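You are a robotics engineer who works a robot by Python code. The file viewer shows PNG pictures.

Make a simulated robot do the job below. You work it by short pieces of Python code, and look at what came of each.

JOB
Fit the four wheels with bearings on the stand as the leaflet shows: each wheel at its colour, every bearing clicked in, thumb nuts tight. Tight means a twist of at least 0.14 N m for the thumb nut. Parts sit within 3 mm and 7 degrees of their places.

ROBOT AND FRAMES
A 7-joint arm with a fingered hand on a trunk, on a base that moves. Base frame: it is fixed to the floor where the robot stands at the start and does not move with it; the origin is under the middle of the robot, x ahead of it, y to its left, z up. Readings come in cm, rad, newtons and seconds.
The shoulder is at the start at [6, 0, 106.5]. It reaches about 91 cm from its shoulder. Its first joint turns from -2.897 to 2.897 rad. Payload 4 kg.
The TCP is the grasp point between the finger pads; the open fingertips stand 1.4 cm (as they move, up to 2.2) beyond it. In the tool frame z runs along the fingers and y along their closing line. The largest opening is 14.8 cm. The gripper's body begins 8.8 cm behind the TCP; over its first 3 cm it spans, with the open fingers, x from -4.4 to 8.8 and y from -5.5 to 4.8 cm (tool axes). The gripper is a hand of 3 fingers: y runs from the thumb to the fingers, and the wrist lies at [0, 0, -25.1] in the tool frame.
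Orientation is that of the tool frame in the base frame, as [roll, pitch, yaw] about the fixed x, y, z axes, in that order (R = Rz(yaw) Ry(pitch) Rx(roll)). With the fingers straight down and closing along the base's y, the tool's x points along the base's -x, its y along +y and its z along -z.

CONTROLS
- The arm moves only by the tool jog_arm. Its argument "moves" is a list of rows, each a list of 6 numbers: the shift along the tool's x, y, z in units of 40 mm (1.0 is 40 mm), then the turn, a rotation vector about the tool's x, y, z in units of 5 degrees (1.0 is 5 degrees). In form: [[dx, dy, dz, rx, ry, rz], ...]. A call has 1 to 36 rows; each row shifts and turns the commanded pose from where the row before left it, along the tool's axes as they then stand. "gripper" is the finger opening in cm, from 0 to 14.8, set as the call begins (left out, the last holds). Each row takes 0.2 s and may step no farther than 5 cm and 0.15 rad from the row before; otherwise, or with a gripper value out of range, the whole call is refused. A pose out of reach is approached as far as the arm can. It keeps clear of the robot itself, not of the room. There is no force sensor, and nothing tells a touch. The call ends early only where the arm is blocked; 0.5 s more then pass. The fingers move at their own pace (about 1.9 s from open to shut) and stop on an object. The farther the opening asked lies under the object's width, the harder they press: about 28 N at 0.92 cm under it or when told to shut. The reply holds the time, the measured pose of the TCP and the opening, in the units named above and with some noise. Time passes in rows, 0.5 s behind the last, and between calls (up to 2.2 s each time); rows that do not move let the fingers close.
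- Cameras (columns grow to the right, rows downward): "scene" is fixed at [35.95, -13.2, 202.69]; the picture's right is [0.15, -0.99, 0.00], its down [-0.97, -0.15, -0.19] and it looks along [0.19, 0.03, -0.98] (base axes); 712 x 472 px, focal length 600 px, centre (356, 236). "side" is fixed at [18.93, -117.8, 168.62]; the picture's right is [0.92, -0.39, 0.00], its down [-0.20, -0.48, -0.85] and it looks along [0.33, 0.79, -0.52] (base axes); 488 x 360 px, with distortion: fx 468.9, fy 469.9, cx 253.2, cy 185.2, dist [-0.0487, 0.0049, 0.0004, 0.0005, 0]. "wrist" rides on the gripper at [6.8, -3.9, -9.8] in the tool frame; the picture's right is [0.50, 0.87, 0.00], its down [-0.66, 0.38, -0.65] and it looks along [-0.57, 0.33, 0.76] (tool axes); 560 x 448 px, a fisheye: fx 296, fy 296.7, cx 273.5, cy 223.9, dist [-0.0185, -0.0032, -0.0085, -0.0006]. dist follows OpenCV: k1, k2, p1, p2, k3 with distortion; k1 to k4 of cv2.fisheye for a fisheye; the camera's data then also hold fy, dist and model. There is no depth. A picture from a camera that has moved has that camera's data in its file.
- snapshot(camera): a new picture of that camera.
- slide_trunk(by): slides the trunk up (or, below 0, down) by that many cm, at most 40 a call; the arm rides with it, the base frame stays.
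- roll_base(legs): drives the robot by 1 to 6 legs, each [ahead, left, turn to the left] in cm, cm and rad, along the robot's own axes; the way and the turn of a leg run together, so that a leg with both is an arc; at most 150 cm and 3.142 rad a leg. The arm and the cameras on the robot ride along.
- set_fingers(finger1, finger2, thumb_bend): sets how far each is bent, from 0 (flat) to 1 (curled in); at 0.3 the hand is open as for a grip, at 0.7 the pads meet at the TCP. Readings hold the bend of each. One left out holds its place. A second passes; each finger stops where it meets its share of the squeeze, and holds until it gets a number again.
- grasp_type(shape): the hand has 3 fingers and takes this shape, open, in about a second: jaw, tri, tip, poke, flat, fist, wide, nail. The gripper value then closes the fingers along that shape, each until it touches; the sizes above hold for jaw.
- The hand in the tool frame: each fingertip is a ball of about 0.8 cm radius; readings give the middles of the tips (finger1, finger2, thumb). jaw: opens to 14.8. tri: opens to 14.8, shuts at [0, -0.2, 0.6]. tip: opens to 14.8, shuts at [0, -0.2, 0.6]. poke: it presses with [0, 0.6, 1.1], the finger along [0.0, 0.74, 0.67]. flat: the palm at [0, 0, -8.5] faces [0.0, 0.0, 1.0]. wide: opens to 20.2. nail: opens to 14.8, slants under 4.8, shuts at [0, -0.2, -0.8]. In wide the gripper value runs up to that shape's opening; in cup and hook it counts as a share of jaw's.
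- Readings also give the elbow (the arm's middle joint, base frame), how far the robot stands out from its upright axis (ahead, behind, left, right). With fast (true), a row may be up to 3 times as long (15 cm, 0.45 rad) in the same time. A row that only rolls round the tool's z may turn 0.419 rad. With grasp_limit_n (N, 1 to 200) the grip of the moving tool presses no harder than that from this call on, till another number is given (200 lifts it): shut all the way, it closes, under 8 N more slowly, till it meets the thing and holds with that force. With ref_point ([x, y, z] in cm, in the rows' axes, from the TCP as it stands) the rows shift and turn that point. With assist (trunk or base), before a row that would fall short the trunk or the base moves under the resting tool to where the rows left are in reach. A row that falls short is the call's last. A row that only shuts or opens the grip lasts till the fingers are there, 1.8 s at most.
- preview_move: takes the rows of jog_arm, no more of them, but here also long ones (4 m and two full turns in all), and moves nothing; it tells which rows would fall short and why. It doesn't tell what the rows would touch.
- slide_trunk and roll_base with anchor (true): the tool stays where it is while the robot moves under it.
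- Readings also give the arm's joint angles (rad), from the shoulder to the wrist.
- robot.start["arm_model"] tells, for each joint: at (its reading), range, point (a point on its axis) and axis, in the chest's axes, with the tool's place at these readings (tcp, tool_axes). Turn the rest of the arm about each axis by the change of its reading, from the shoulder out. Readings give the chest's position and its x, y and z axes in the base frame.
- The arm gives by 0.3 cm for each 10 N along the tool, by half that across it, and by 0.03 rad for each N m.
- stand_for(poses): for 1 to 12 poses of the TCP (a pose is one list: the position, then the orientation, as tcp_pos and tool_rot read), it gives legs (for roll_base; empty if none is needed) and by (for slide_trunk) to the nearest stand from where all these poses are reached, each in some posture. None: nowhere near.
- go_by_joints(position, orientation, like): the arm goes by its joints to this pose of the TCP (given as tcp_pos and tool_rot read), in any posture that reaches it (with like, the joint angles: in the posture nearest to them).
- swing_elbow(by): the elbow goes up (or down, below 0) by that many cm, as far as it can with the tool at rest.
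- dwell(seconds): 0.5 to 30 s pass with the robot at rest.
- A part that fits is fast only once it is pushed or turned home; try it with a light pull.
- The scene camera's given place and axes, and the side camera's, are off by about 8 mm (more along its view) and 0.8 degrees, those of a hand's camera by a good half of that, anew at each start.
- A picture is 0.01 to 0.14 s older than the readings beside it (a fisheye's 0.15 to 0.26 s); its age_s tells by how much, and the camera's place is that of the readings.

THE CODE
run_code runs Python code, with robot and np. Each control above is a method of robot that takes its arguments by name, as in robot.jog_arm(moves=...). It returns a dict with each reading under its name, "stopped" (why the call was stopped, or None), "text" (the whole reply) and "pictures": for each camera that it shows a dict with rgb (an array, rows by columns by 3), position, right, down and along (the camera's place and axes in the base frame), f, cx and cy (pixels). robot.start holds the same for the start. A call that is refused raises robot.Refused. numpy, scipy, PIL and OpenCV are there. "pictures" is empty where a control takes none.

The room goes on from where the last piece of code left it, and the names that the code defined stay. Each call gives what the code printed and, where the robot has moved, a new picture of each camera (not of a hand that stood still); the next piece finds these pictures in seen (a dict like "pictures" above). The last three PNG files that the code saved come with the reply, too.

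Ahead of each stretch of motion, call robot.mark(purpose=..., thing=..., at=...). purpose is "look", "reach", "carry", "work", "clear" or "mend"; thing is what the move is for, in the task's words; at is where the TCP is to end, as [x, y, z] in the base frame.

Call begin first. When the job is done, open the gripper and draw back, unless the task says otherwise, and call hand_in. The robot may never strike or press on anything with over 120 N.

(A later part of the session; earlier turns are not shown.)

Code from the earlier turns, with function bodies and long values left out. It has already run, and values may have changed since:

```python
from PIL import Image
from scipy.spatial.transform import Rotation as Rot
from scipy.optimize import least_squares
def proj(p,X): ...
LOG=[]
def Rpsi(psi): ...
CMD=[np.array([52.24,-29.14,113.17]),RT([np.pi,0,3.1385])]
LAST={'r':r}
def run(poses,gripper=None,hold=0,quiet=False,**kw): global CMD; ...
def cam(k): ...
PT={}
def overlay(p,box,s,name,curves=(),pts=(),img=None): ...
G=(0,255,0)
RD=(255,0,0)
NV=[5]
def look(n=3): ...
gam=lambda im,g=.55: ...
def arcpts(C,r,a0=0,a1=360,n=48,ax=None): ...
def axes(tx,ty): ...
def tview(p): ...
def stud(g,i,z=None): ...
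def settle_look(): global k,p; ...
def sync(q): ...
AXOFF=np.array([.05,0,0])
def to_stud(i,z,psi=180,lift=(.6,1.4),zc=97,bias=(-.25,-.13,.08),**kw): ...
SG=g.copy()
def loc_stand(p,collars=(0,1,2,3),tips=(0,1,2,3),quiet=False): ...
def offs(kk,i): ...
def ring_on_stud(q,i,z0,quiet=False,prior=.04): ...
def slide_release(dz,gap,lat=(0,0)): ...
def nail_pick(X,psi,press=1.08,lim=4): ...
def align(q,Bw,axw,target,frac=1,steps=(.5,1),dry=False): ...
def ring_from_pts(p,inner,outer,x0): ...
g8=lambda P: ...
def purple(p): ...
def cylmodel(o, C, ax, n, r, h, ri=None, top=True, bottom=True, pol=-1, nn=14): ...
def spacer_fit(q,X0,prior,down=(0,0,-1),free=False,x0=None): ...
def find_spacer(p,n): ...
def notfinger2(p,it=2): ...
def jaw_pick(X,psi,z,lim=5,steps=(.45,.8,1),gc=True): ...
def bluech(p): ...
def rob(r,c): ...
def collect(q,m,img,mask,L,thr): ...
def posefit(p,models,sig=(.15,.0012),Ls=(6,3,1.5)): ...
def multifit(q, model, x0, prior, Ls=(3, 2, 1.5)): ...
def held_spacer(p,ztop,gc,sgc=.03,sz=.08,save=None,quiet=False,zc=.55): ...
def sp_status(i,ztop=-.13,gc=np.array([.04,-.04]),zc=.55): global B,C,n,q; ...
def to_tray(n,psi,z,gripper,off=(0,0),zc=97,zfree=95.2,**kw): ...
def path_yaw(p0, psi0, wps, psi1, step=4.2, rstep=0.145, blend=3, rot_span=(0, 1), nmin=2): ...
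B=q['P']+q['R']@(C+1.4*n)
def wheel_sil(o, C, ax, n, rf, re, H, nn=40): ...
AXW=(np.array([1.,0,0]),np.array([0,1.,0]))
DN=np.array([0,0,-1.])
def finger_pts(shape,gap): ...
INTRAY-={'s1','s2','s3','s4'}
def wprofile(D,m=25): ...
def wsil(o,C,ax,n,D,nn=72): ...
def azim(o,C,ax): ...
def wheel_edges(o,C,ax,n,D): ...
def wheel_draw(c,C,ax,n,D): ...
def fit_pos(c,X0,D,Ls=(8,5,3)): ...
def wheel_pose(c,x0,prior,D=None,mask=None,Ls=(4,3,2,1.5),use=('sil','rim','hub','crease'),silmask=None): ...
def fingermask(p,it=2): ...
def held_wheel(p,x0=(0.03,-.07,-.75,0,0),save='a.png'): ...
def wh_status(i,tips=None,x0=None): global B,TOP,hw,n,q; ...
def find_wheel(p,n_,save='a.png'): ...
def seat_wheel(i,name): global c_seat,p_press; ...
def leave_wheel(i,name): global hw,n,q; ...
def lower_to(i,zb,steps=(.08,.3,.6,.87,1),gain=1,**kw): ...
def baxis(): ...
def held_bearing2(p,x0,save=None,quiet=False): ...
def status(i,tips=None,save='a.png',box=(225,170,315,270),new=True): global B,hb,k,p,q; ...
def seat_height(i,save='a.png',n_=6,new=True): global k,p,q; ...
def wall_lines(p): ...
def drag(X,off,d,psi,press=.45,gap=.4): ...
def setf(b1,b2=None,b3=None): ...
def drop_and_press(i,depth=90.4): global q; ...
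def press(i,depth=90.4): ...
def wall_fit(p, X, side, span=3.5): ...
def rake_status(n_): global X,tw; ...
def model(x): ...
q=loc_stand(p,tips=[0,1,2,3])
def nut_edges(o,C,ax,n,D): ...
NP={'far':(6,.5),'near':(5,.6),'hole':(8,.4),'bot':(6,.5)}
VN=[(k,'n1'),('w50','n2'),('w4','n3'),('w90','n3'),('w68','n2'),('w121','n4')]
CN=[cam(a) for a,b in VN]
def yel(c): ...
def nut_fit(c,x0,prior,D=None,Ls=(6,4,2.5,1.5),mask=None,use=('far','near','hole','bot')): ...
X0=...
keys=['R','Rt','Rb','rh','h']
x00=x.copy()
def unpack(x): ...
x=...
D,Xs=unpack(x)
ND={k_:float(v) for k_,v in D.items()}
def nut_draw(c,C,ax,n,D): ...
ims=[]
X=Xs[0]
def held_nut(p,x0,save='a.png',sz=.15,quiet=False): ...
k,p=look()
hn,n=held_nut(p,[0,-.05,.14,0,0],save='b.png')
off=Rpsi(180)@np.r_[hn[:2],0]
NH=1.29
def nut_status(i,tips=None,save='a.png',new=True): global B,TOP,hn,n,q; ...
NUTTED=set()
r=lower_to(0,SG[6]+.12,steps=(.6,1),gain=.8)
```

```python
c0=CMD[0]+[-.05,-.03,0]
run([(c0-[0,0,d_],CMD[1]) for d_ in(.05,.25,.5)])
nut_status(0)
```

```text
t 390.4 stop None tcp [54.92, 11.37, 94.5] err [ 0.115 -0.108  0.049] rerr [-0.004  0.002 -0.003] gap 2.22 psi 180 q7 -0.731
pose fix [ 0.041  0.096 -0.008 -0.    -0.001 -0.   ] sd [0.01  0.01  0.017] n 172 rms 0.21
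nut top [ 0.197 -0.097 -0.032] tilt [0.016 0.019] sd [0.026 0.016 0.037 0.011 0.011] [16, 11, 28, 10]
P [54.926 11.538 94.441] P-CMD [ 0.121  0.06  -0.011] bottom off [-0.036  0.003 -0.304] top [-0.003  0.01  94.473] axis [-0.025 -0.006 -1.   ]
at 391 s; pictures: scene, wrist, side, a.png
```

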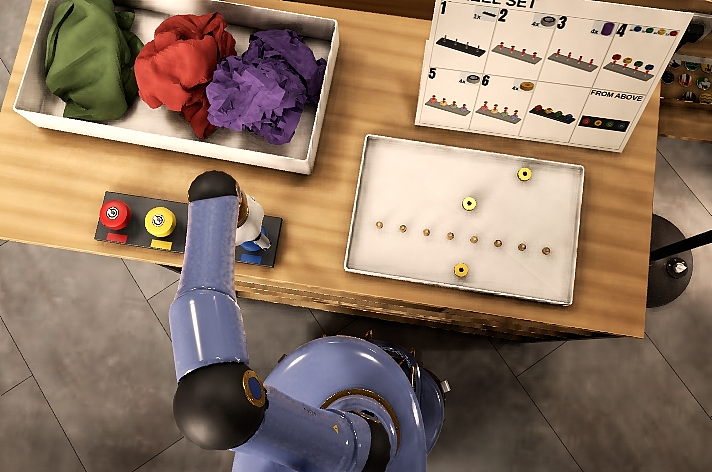

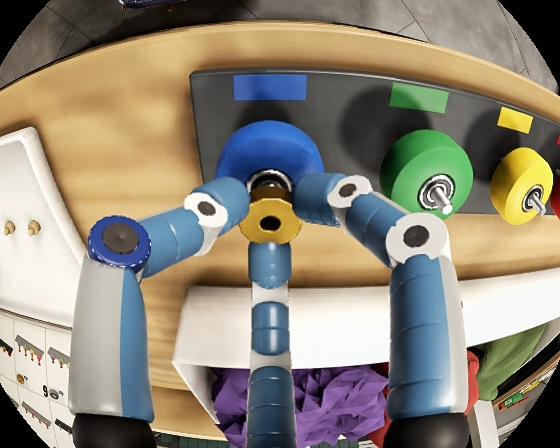

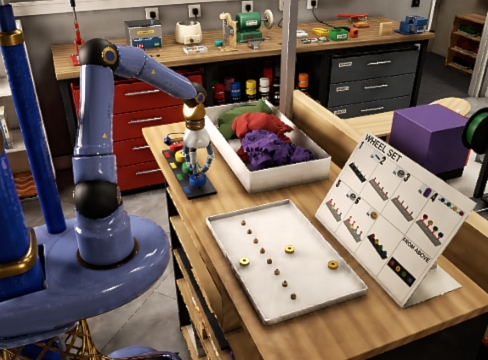

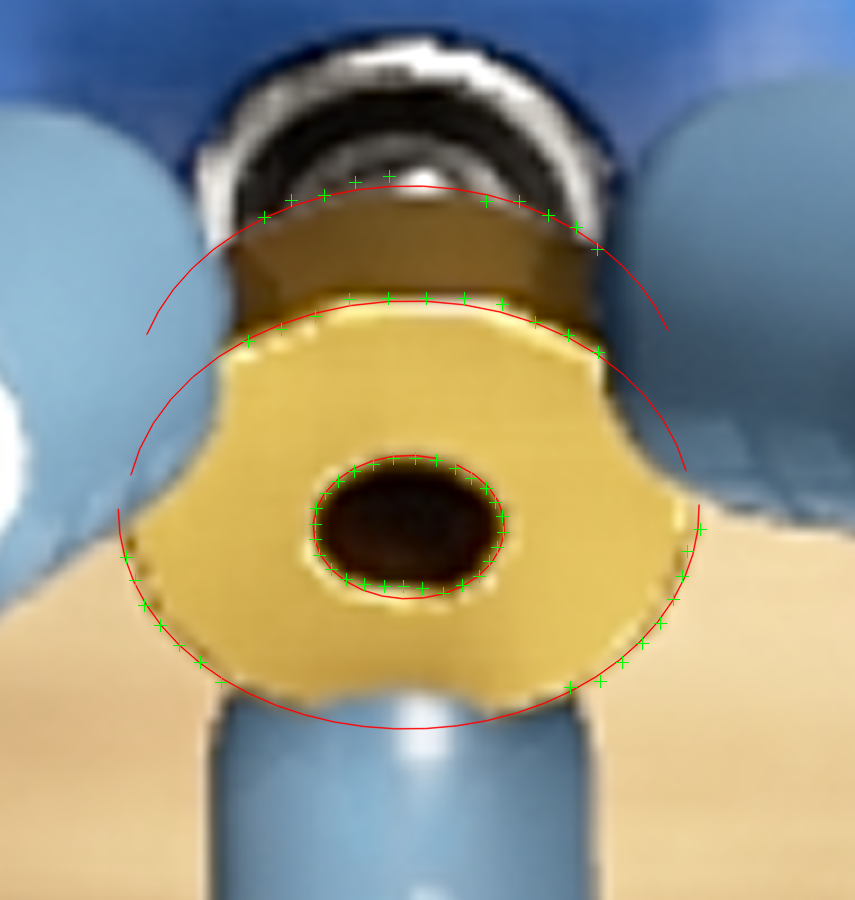

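```python
c0=CMD[0]+[0,0,0]
run([(c0-[0,0,d_],CMD[1]) for d_ in(.2,.4)])
nut_status(0);print(LAST['r']['fingertips'])
```

```text
t 391.6 stop None tcp [54.85, 11.38, 94.09] err [ 0.045 -0.098  0.039] rerr [-0.003  0.004 -0.003] gap 2.22 psi 180 q7 -0.737
pose fix [-0.003  0.086  0.05   0.    -0.001  0.001] sd [0.01  0.009 0.016] n 166 rms 0.15
nut top [ 0.203 -0.094 -0.02 ] tilt [0.013 0.016] sd [0.026 0.015 0.037 0.011 0.011] [15, 11, 27, 10]
P [54.902 11.505 94.004] P-CMD [ 0.097  0.027 -0.047] bottom off [-0.061 -0.023 -0.752] top [-0.031 -0.016 94.025] axis [-0.023 -0.005 -1.   ]
[[1.73, 0.85, 0.39], [-1.47, 0.88, 0.6], [0.07, -1.81, 0.51]]
at 392 s; pictures: scene, wrist, side, a.png
```

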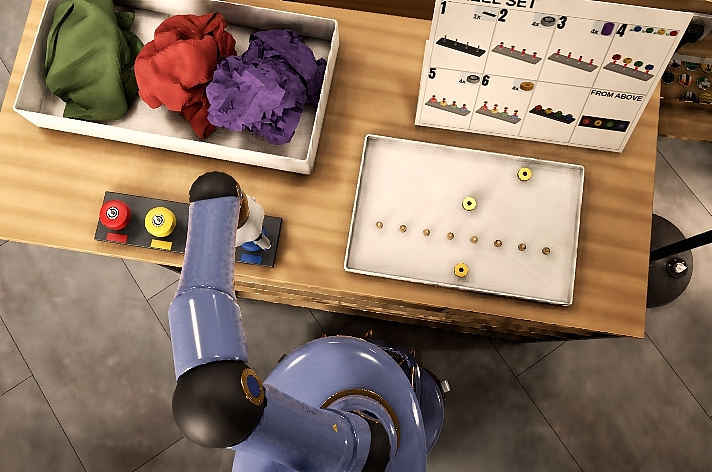

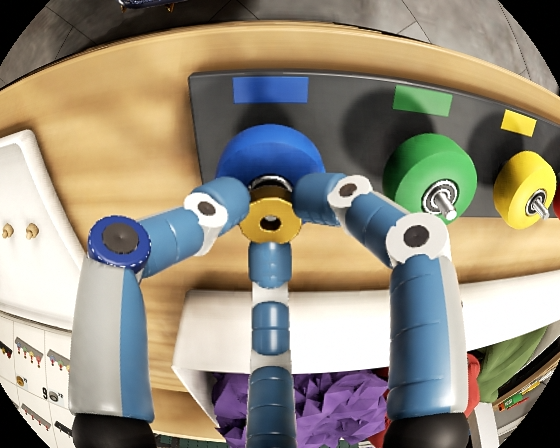

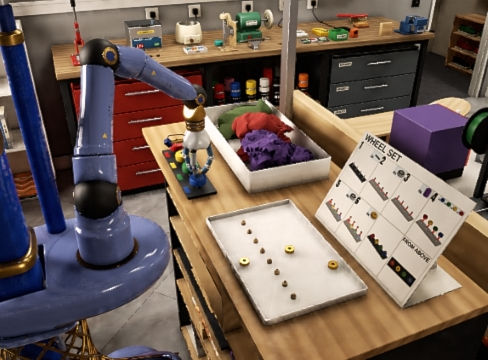

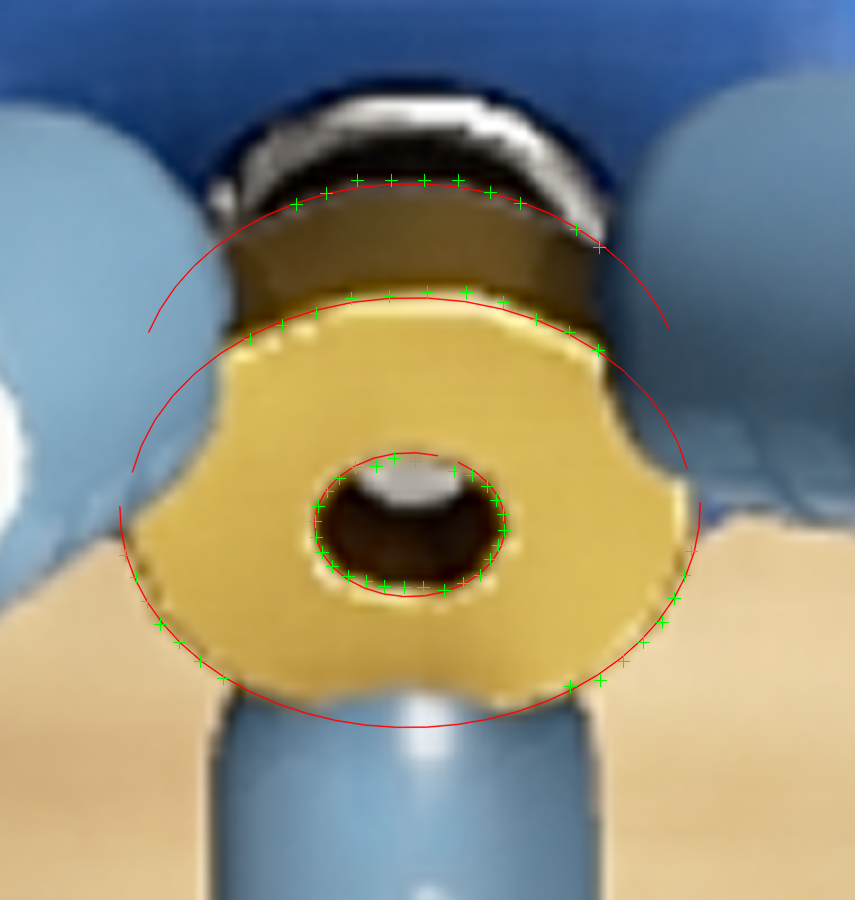

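```python
c0=CMD[0].copy()
run([(c0-[0,0,d_],CMD[1]) for d_ in(.25,.5)])
nut_status(0);print(LAST['r']['fingertips'])
```

```text
t 392.8 stop None tcp [54.9, 11.37, 93.69] err [ 0.095 -0.108  0.139] rerr [-0.001  0.003 -0.003] gap 2.24 psi 180 q7 -0.742
pose fix [ 0.002  0.115  0.022 -0.    -0.001  0.   ] sd [0.009 0.009 0.016] n 164 rms 0.13
nut top [ 0.247 -0.105 -0.069] tilt [-0.005 -0.015] sd [0.025 0.015 0.036 0.012 0.011] [17, 11, 25, 10]
P [54.919 11.505 93.741] P-CMD [0.114 0.028 0.19 ] bottom off [-0.04  -0.009 -0.967] top [-0.057 -0.003 93.811] axis [ 0.014 -0.005 -1.   ]
[[1.62, 1.03, 0.5], [-1.47, 0.88, 0.6], [0.07, -1.81, 0.51]]
at 393 s; pictures: scene, wrist, side, a.png
```

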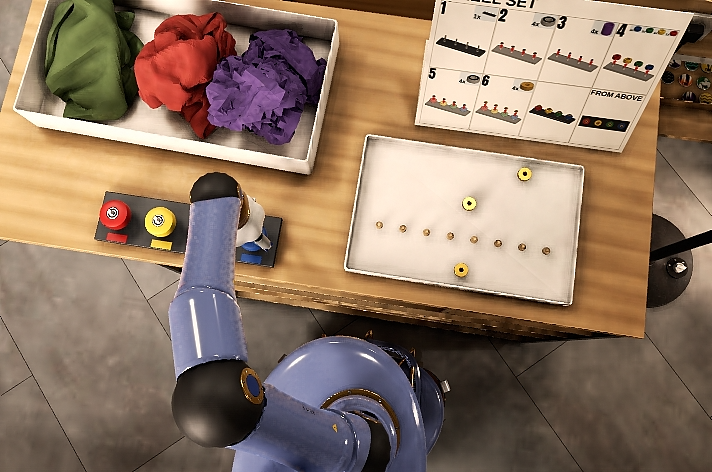

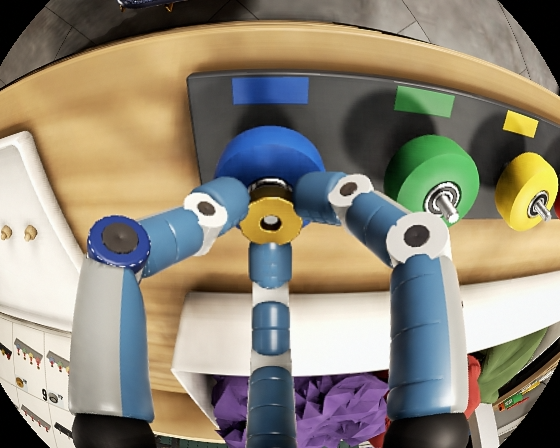

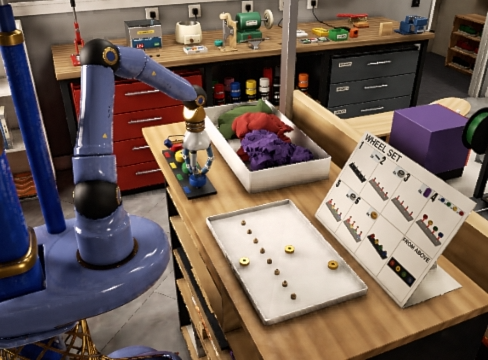

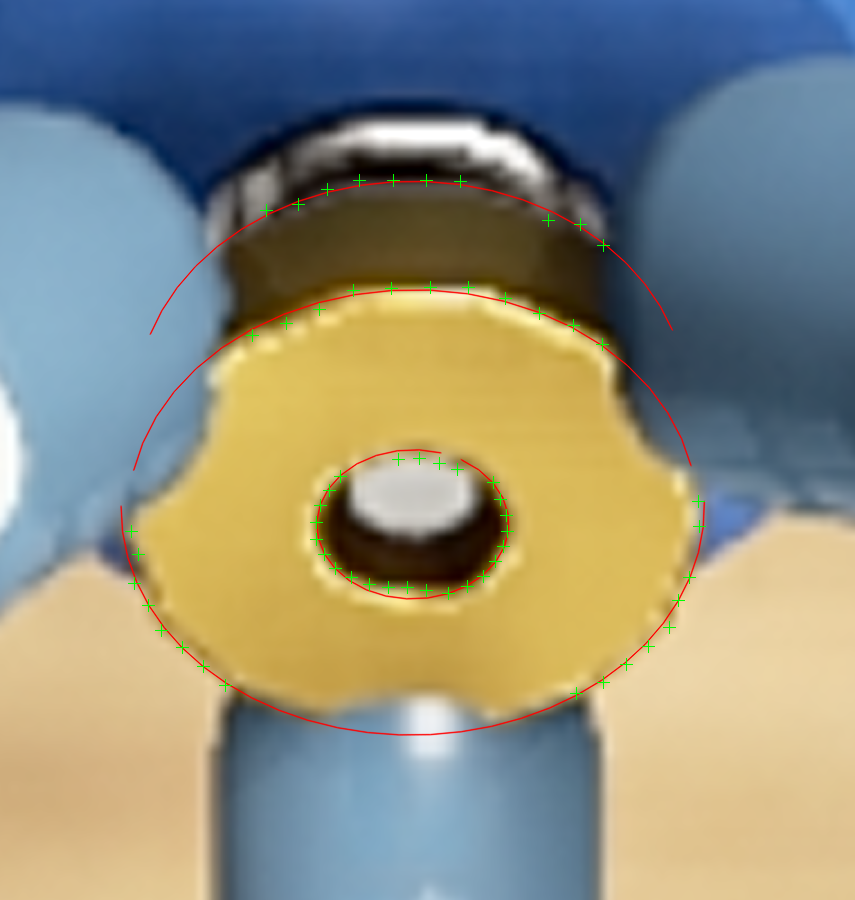

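```python
PSI=[180.]
def turn(dpsi,dz=0.,ref=(0,0),step=.40,gripper=None,lead=0,ease=True,shift=(0,0),**kw):
    # turn about the upright through the tool point ref; dpsi in degrees (below 0: clockwise from above)
    c0=CMD[0].copy();R0=CMD[1].copy();A=c0+R0@np.r_[ref,0];ang=np.radians(dpsi)
    n=max(1,int(np.ceil(abs(ang)/step)))
    while True:
        v=np.ones(n)
        if ease and n>=4: v[0]=v[-1]=.5
        if abs(ang)/v.sum()<=step: break
        n+=1
    ps=[(c0,R0)]*lead
    for u in np.cumsum(v)/v.sum():
        Z=Rot.from_rotvec([0,0,ang*u]).as_matrix();ps.append((A+Z@(c0-A)+np.r_[shift,dz]*u,Z@R0))
    r=run(ps,gripper=gripper,**kw);PSI[0]+=dpsi;return r
robot.mark(purpose='work',thing='thumb nut',at=[float(v) for v in stud(SG,0,93.3)])
print(CMD[1])
q7=LAST['r']['joint angles'][6]
r=turn(-np.degrees(2.72-q7),dz=-.05,ref=(.14,-.06))
print(r['joint angles'],r['fingertips'])
nut_status(0)
```

```text
[[-0.866  0.5    0.   ]
 [ 0.5    0.866  0.   ]
 [ 0.     0.    -1.   ]]
t 395.7 stop None tcp [54.76, 11.59, 93.73] err [0.244 0.029 0.229] rerr [-0.001 -0.007  0.003] gap 2.24 psi 342 q7 2.225
[-1.672, 0.965, -1.504, 1.951, 1.016, 1.299, 2.225] [[1.6, 1.03, 0.53], [-1.56, 0.81, 0.55], [0.07, -1.81, 0.51]]
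pose fix [ 0.708  0.317  0.077  0.    -0.    -0.001] sd [0.046 0.062 0.051] n 32 rms 0.77
nut top [ 0.152 -0.112  0.074] tilt [-0.006  0.021] sd [0.027 0.016 0.039 0.012 0.012] [14, 10, 26, 11]
P [55.406 11.876 93.75 ] P-CMD [0.889 0.315 0.249] bottom off [ 0.901  0.267 -1.1  ] top [ 0.88   0.295 93.677] axis [ 0.016 -0.021 -1.   ]
at 396 s; pictures: scene, wrist, side, a.png
```

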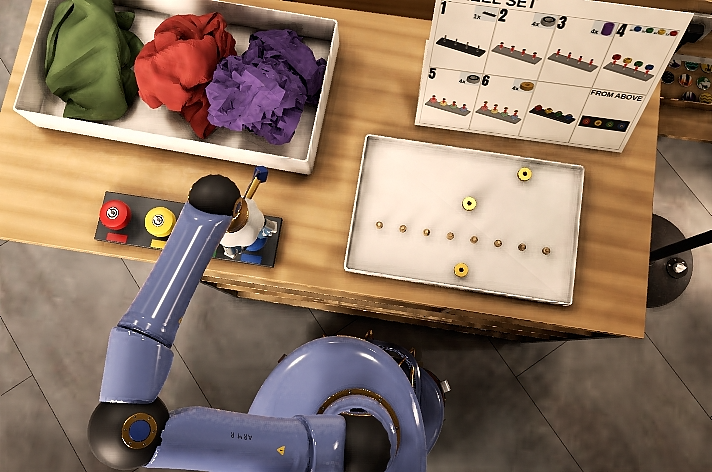

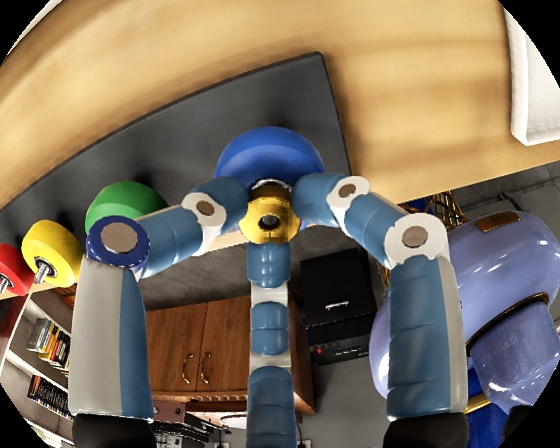

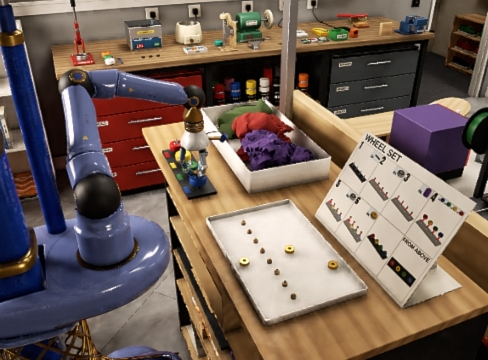

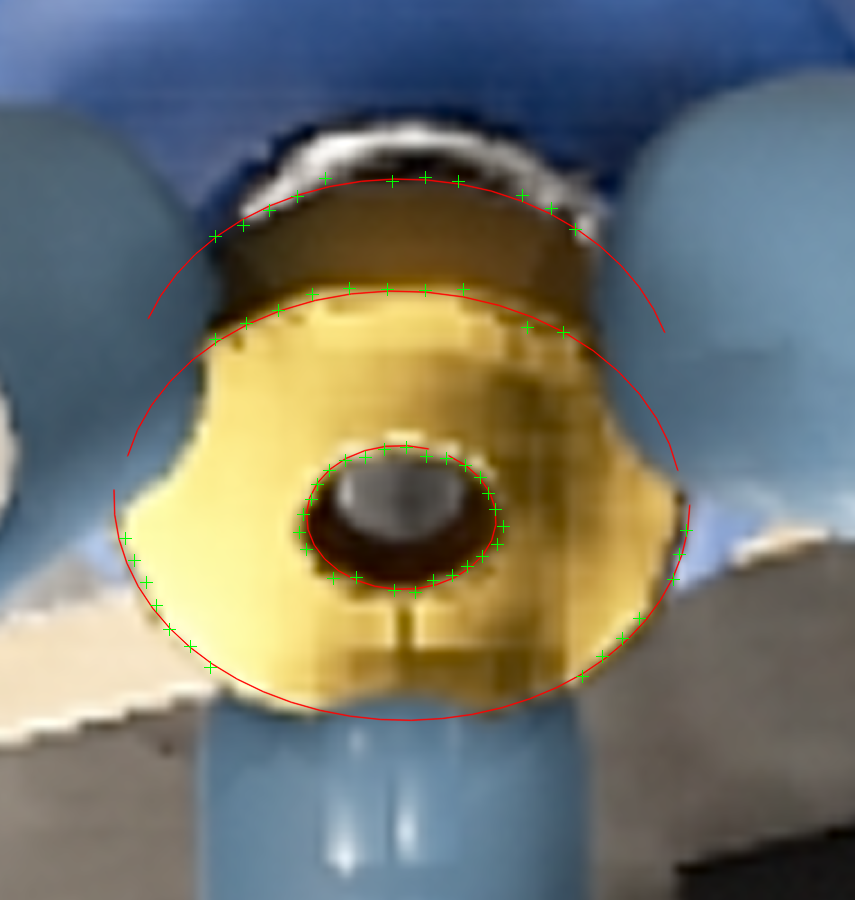

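```python
print(LAST['r']['elbow'],LOG[-4]['elbow'])
def nut_depth(p,x0,d0=.25,save=None,quiet=False):
    # nut top and stud tip share one upright axis; d = how far the tip lies under the nut's top
    t=tview(p);m=fingermask(p);n=p['R'].T@np.array([0,0,-1.]);e1=np.cross([0,1.,0],n);e1/=np.linalg.norm(e1);ax=(e1,np.cross(n,e1));x0=np.array(x0,float)[:3]
    def model(x):
        e=nut_edges(t['position'],x[:3],ax,n,ND);a=azim(t['position'],x[:3],ax)
        hole=[(arcpts(x[:3],ND['rh'],a+60,a+300,22,ax),0)] if x[3]>.12 else e['hole']
        return [(e['far'],t['rgbf'],m,6,.5),(e['near'],t['rgbf'],m,5,.7),(e['hole'] if d0>.1 else [(arcpts(x[:3],ND['rh'],a+70,a+290,20,ax),0)],yel(t),m,6,.5),([(arcpts(x[:3]+x[3]*n,x[4],a-110,a+110,20,ax),-1)],t['rgbf'][...,2],None,4,.4)]
    best=None
    for dd in(0,-.12,.12):
        x,inf=multifit(t,model,np.r_[x0,d0+dd,.31],lambda x:np.r_[(x[:3]-x0)/.15,(x[4]-.305)/.01],Ls=(4,2.5,1.5))
        sc=sum(inf['n'])-inf['cost']
        if best is None or sc>best[0]: best=(sc,x,inf)
    sc,x,inf=best
    if not quiet: print('nut',x[:3],'tip under top %.3f'%x[3],'r %.3f'%x[4],inf['n'],'sd %.3f'%inf['sd'][3])
    u=proj(t,x[:3])[0].astype(int)
    im=overlay(t,(u[0]-40,u[1]-42,u[0]+40,u[1]+33),8,save,img=gam(p['rgbf'],.7),pts=[(e,G) for e in inf['E']])
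    return x,im
ims=[]
for kk in ['w%d'%(NV[0]-j) for j in(3,2,1)]:
    x,im=nut_depth(cam(kk),hn,.3);ims.append(im)
Image.fromarray(np.hstack(ims)).save('a.png')
```

```text
[22.58, 14.37, 125.56] [28.99, 1.6, 135.78]
nut [ 0.112 -0.04   0.102] tip under top 0.532 r 0.296 [17, 11, 28, 15] sd 0.017
nut [ 0.192 -0.075 -0.002] tip under top 0.293 r 0.290 [18, 12, 27, 20] sd 0.014
nut [ 0.02  -0.044  0.243] tip under top 0.211 r 0.294 [17, 12, 28, 20] sd 0.014
at 396 s; pictures: a.png
```

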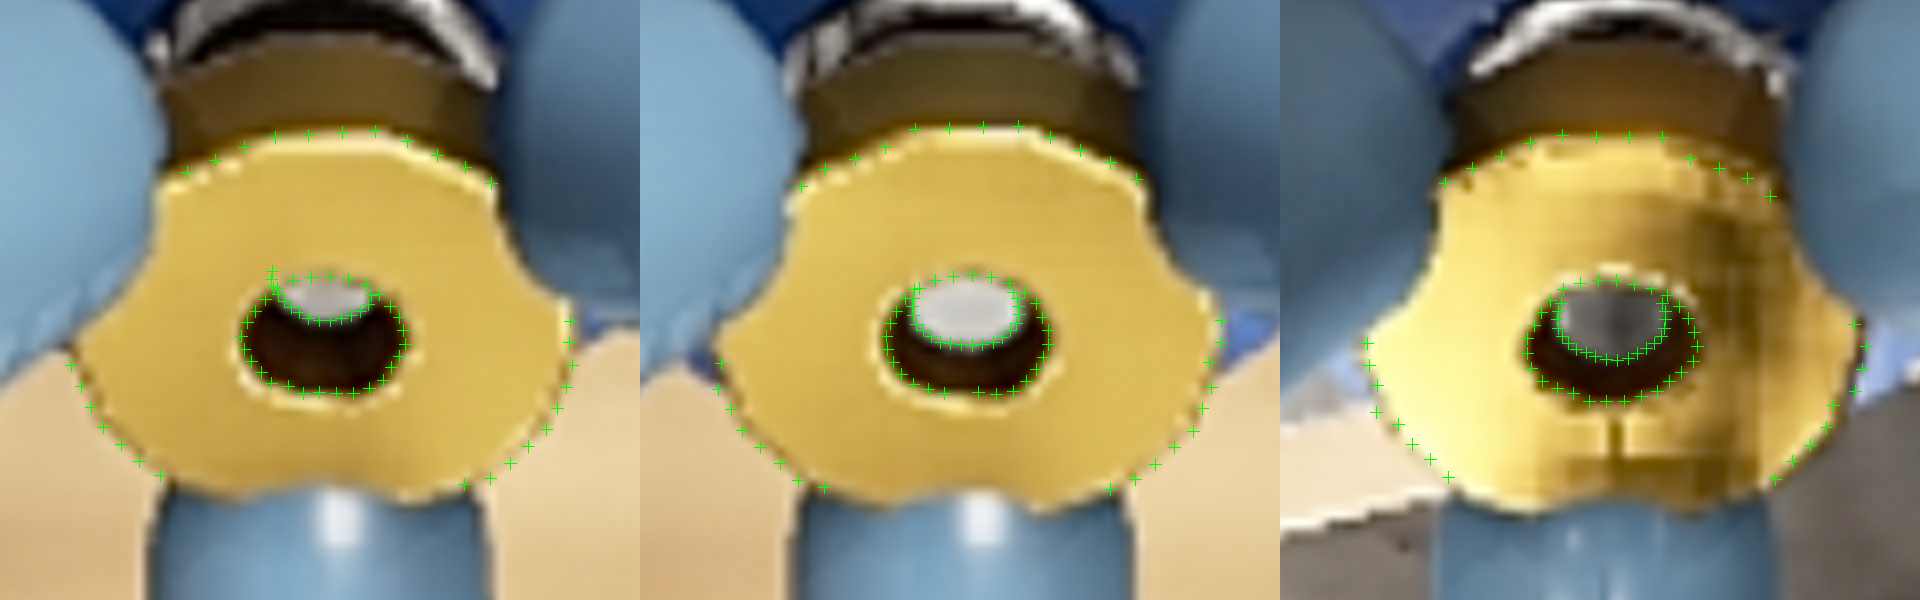

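```python
def back(i,psi_to,z,gap=3.5):
    # open, turn back while centring the hand on the stud
    A=stud(SG,i,z)+AXOFF+CORR;c0=CMD[0].copy();d=A-c0
    return turn(psi_to-PSI[0],dz=d[2],shift=d[:2],gripper=gap,lead=1,grasp_limit_n=20)
def stroke(dpsi,lim=6,pitch=.15,ref=(0,0)):
    run([],gripper=0,hold=1,grasp_limit_n=lim)
    return turn(dpsi,dz=pitch*dpsi/360,ref=ref)
CORR=np.array([-.05,0,.03])
print(PSI)
r=back(0,285,93.82);print(r['elbow'],r['joint angles'])
settle_look();xn,im=nut_depth(p,[0,0,.12],.2,save='a.png');print('nut world',p['P']+p['R']@xn[:3]-stud(SG,0,0)-AXOFF)
```

```text
[np.float64(-18.357988674291022)]
t 400.7 stop None tcp [54.87, 11.61, 93.88] err [0.209 0.068 0.03 ] rerr [-0.001 -0.    -0.002] gap 3.49 psi 285 q7 -2.382
[31.7, -1.83, 136.59] [-0.993, 0.358, -0.403, 1.939, 0.18, 0.878, -2.382]
nut [ 0.269 -0.038  0.121] tip under top 0.246 r 0.297 [30, 21, 28, 20] sd 0.014
nut world [ 0.154 -0.14  93.674]
at 401 s; pictures: scene, wrist, side, a.png
```

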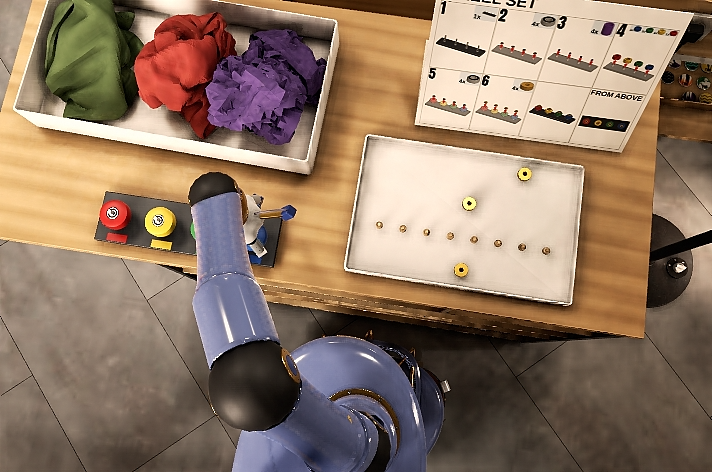

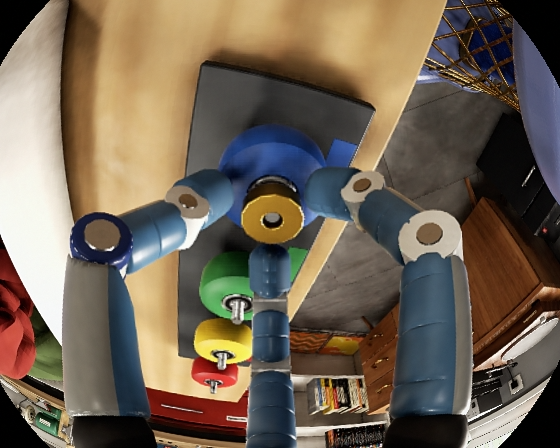

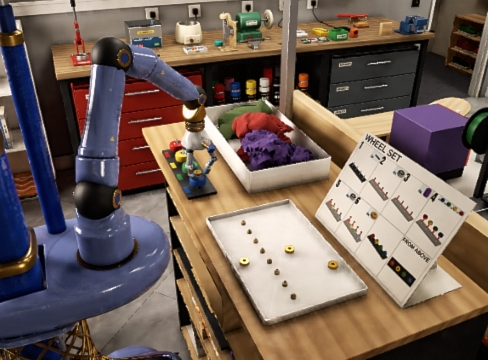

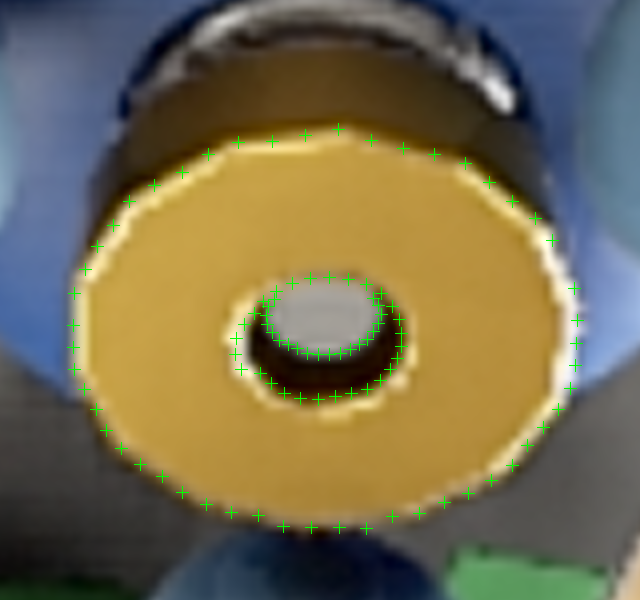

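```python
def stroke(dpsi,lim=6,pitch=.14,ref=(0.03,-.03),centre=None):
    ps=[]
    if centre is not None:
        d=CMD[1]@np.r_[np.array(centre[:2])-np.array([.08,-.05]),0]*.8
        if np.linalg.norm(d)>.07: ps=[(CMD[0]+d,CMD[1])]
    run(ps,gripper=0,hold=1,grasp_limit_n=lim)
    return turn(dpsi,dz=pitch*dpsi/360,ref=ref)
r=stroke(-300,centre=xn);print(r['elbow'],r['fingertips'])
k,p=look();xn,im=nut_depth(p,[0.08,-.05,.12],.12,save='a.png');print('nut world',p['P']+p['R']@xn[:3]-stud(SG,0,0)-AXOFF)
```

```text
t 402.0 stop None tcp [54.85, 11.51, 93.81] err [ 0.238  0.111 -0.04 ] rerr [ 0.003 -0.001 -0.004] gap 1.97 psi 285 q7 -2.381
t 405.5 stop None tcp [54.69, 11.41, 93.72] err [ 0.099  0.048 -0.013] rerr [ 0.004 -0.004 -0.009] gap 2.33 psi 345 q7 2.18
[23.1, 13.94, 125.91] [[1.62, 0.92, 0.46], [-1.73, 0.82, 0.45], [0.07, -1.92, 0.59]]
nut [-0.006 -0.073  0.23 ] tip under top 0.148 r 0.300 [17, 10, 28, 20] sd 0.014
nut world [ 0.06   0.011 93.394]
at 405 s; pictures: scene, wrist, side, a.png
```

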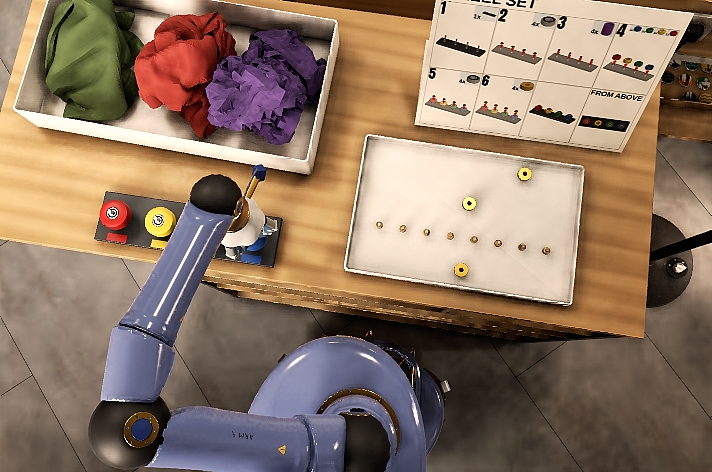

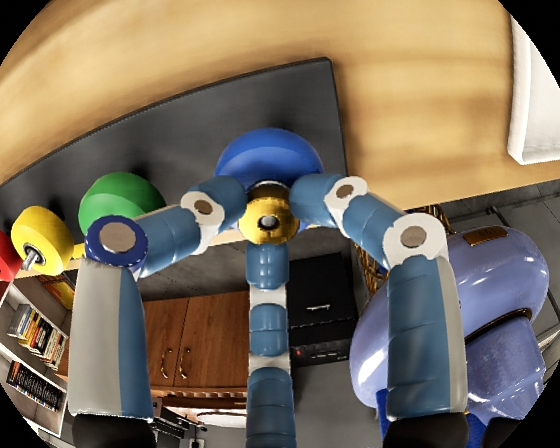

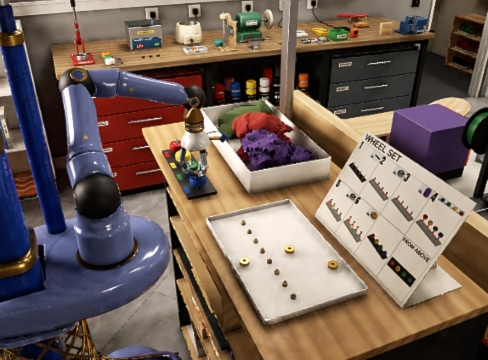

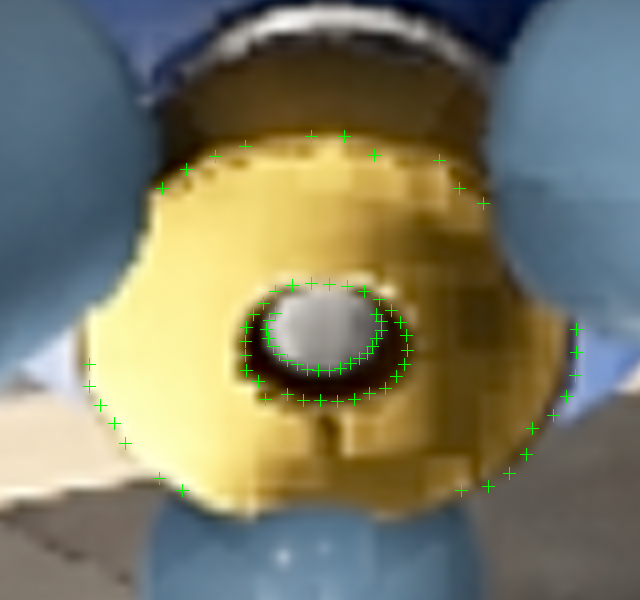

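```python
CORR=np.array([-.1,-.08,.03])
def cycle(i,d_prev,psi0=285,dpsi=-300,lim=6,zadd=.12,save='a.png'):
    global xn
    back(i,psi0,SG[6]+d_prev+zadd)
    settle_look();xn,im=nut_depth(p,[.05,-.03,.12],d_prev,save=save)
    return xn[3]
d1=cycle(0,.14,save='b.png')
r=stroke(-300,centre=xn);print(r['fingertips'])
k,p=look();xn,im=nut_depth(p,[0.08,-.05,.12],d1-.1,save='a.png')
```

```text
t 409.9 stop None tcp [54.65, 11.44, 93.72] err [ 0.039 -0.022 -0.057] rerr [ 0.    -0.003  0.001] gap 3.5 psi 285 q7 -2.377
nut [ 0.096 -0.174  0.049] tip under top 0.147 r 0.303 [28, 22, 28, 20] sd 0.013
t 411.3 stop None tcp [54.91, 11.42, 93.75] err [ 0.207 -0.004 -0.027] rerr [ 0.    -0.003 -0.006] gap 2.19 psi 285 q7 -2.375
t 414.8 stop None tcp [54.91, 11.42, 93.5] err [ 0.228  0.032 -0.161] rerr [ 0.001  0.    -0.005] gap 2.36 psi 345 q7 2.18
[[1.53, 1.0, 0.47], [-1.74, 0.91, 0.63], [0.03, -1.94, 0.5]]
nut [-0.165  0.025  0.206] tip under top 0.046 r 0.305 [19, 9, 20, 20] sd 0.014
at 415 s; pictures: scene, wrist, side, b.png, a.png
```

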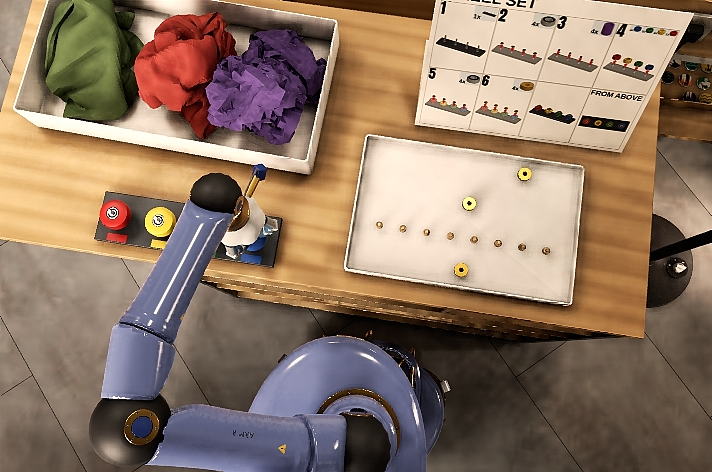

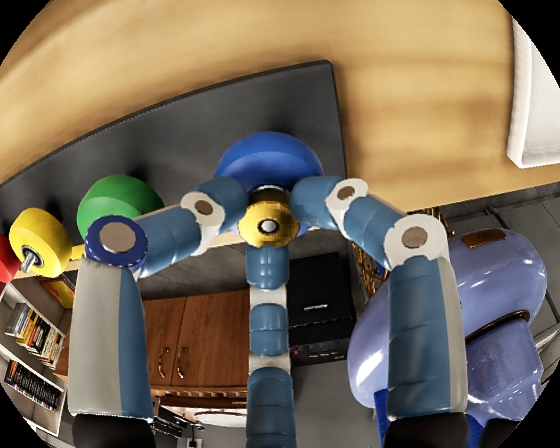

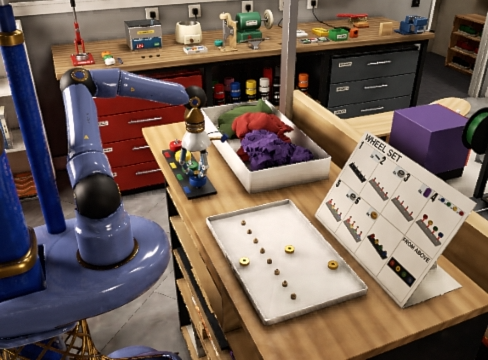

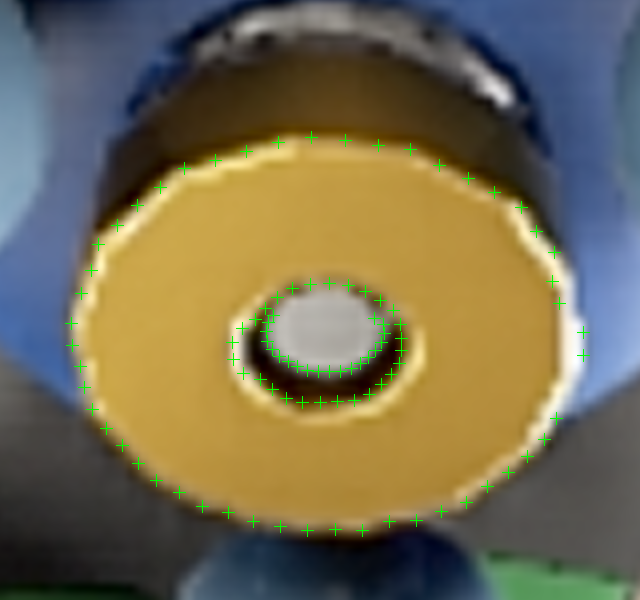

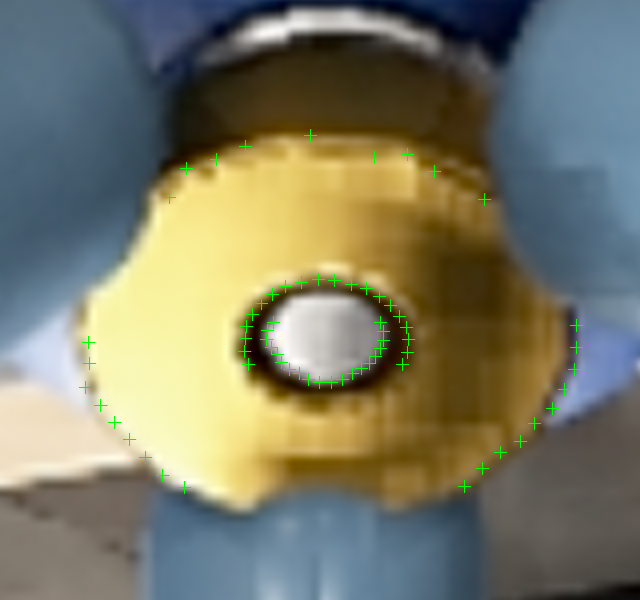

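```python
d1=cycle(0,.045,save='b.png')
r=stroke(-300,centre=xn,pitch=.125);print(r['fingertips'])
k,p=look();xn,im=nut_depth(p,[0.08,-.05,.12],d1-.1,save='a.png')
```

```text
t 419.3 stop None tcp [54.77, 11.61, 93.44] err [ 0.159  0.148 -0.242] rerr [-0.005 -0.001 -0.001] gap 3.47 psi 285 q7 -2.375
nut [ 0.16  -0.138  0.034] tip under top 0.037 r 0.299 [28, 22, 19, 20] sd 0.013
t 421.0 stop None tcp [54.9, 11.5, 93.45] err [ 0.238  0.118 -0.232] rerr [-0.005 -0.    -0.005] gap 2.22 psi 285 q7 -2.375
t 424.5 stop None tcp [54.82, 11.5, 93.46] err [ 0.179  0.155 -0.118] rerr [ 0.003 -0.003 -0.008] gap 2.07 psi 345 q7 2.18
[[1.66, 0.76, 0.51], [-1.55, 0.77, 0.59], [0.01, -1.87, 0.63]]
nut [0.02  0.048 0.187] tip under top -0.041 r 0.311 [17, 11, 20, 20] sd 0.014
at 424 s; pictures: scene, wrist, side, b.png, a.png
```

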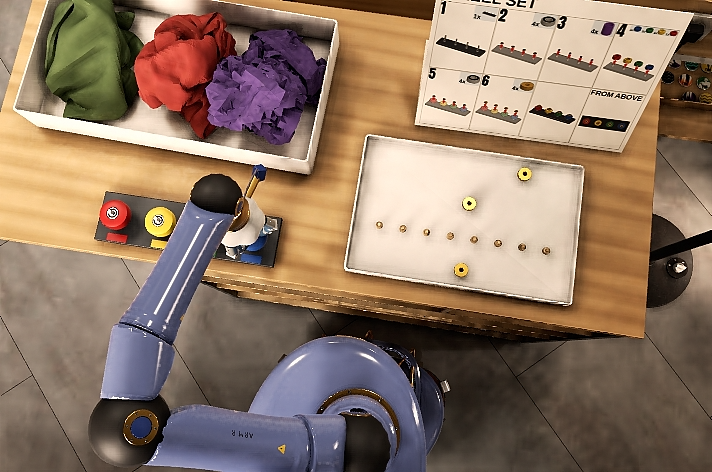

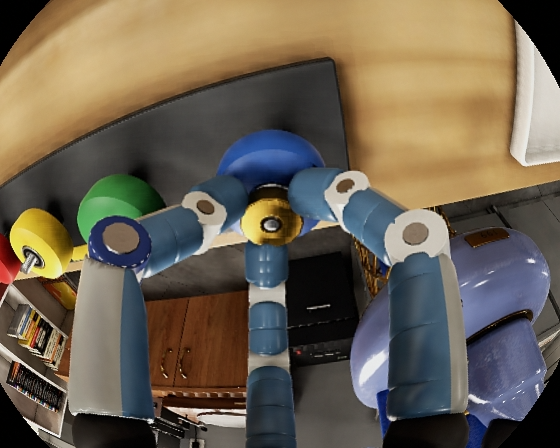

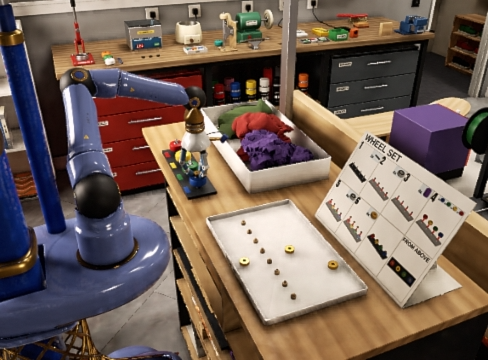

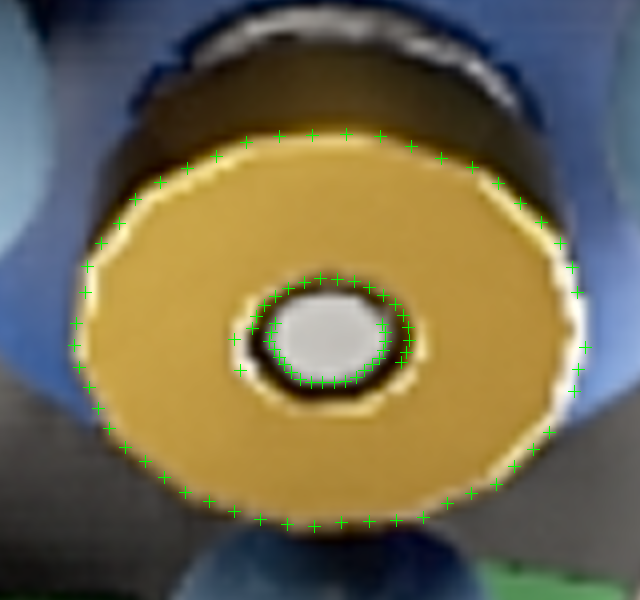

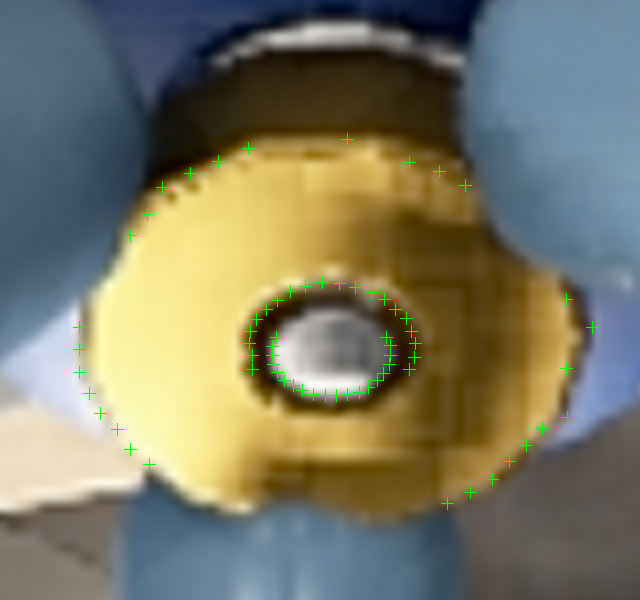

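```python
d1=cycle(0,-.055,save='b.png',zadd=.17);print(p['P'],p['P']-CMD[0])
def nut_angle(p,xn,N=16):
    # phase of the polygon's corners from the outline, in the base frame (degrees, modulo 360/N)
    t=tview(p);n=p['R'].T@np.array([0,0,-1.]);e1=p['R'].T@np.array([1.,0,0]);e2=p['R'].T@np.array([0,1.,0]);ax=(e1,e2)
    a=azim(t['position'],xn[:3],ax);X,Nn,T=arcpts(xn[:3]+.02*n,ND['R'],a-100,a+100,200,ax);th=np.radians(np.linspace(a-100,a+100,200))
    X_,E,nr,ok=collect(t,[((X,Nn,T),0)],t['rgbf'],fingermask(p),2,5)
    res=((E-proj(t,X))*nr).sum(1);out=[]
    for N_ in(10,12,14,16,18,20,24):
        A=np.c_[np.ones(200),np.cos(th),np.sin(th),np.cos(2*th),np.sin(2*th),np.cos(N_*th),np.sin(N_*th)][ok];c=np.linalg.lstsq(A,res[ok],rcond=None)[0]
        out.append((N_,round(float(np.hypot(c[-2],c[-1])),3),round(float(np.degrees(np.arctan2(c[-1],c[-2]))/N_%(360/N_)),1)))
    return out
print(nut_angle(p,xn))
```

```text
t 428.9 stop None tcp [54.85, 11.51, 93.36] err [ 0.239  0.048 -0.272] rerr [-0.001 -0.001 -0.001] gap 3.38 psi 285 q7 -2.382
nut [ 0.073 -0.129 -0.017] tip under top -0.040 r 0.299 [29, 22, 19, 20] sd 0.013
[54.802 11.515 93.331] [ 0.191  0.053 -0.301]
[(10, 0.054, 32.5), (12, 0.025, 5.5), (14, 0.184, 2.2), (16, 0.139, 4.0), (18, 0.047, 12.9), (20, 0.118, 5.9), (24, 0.058, 7.3)]
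at 429 s; pictures: scene, wrist, side, b.png
```

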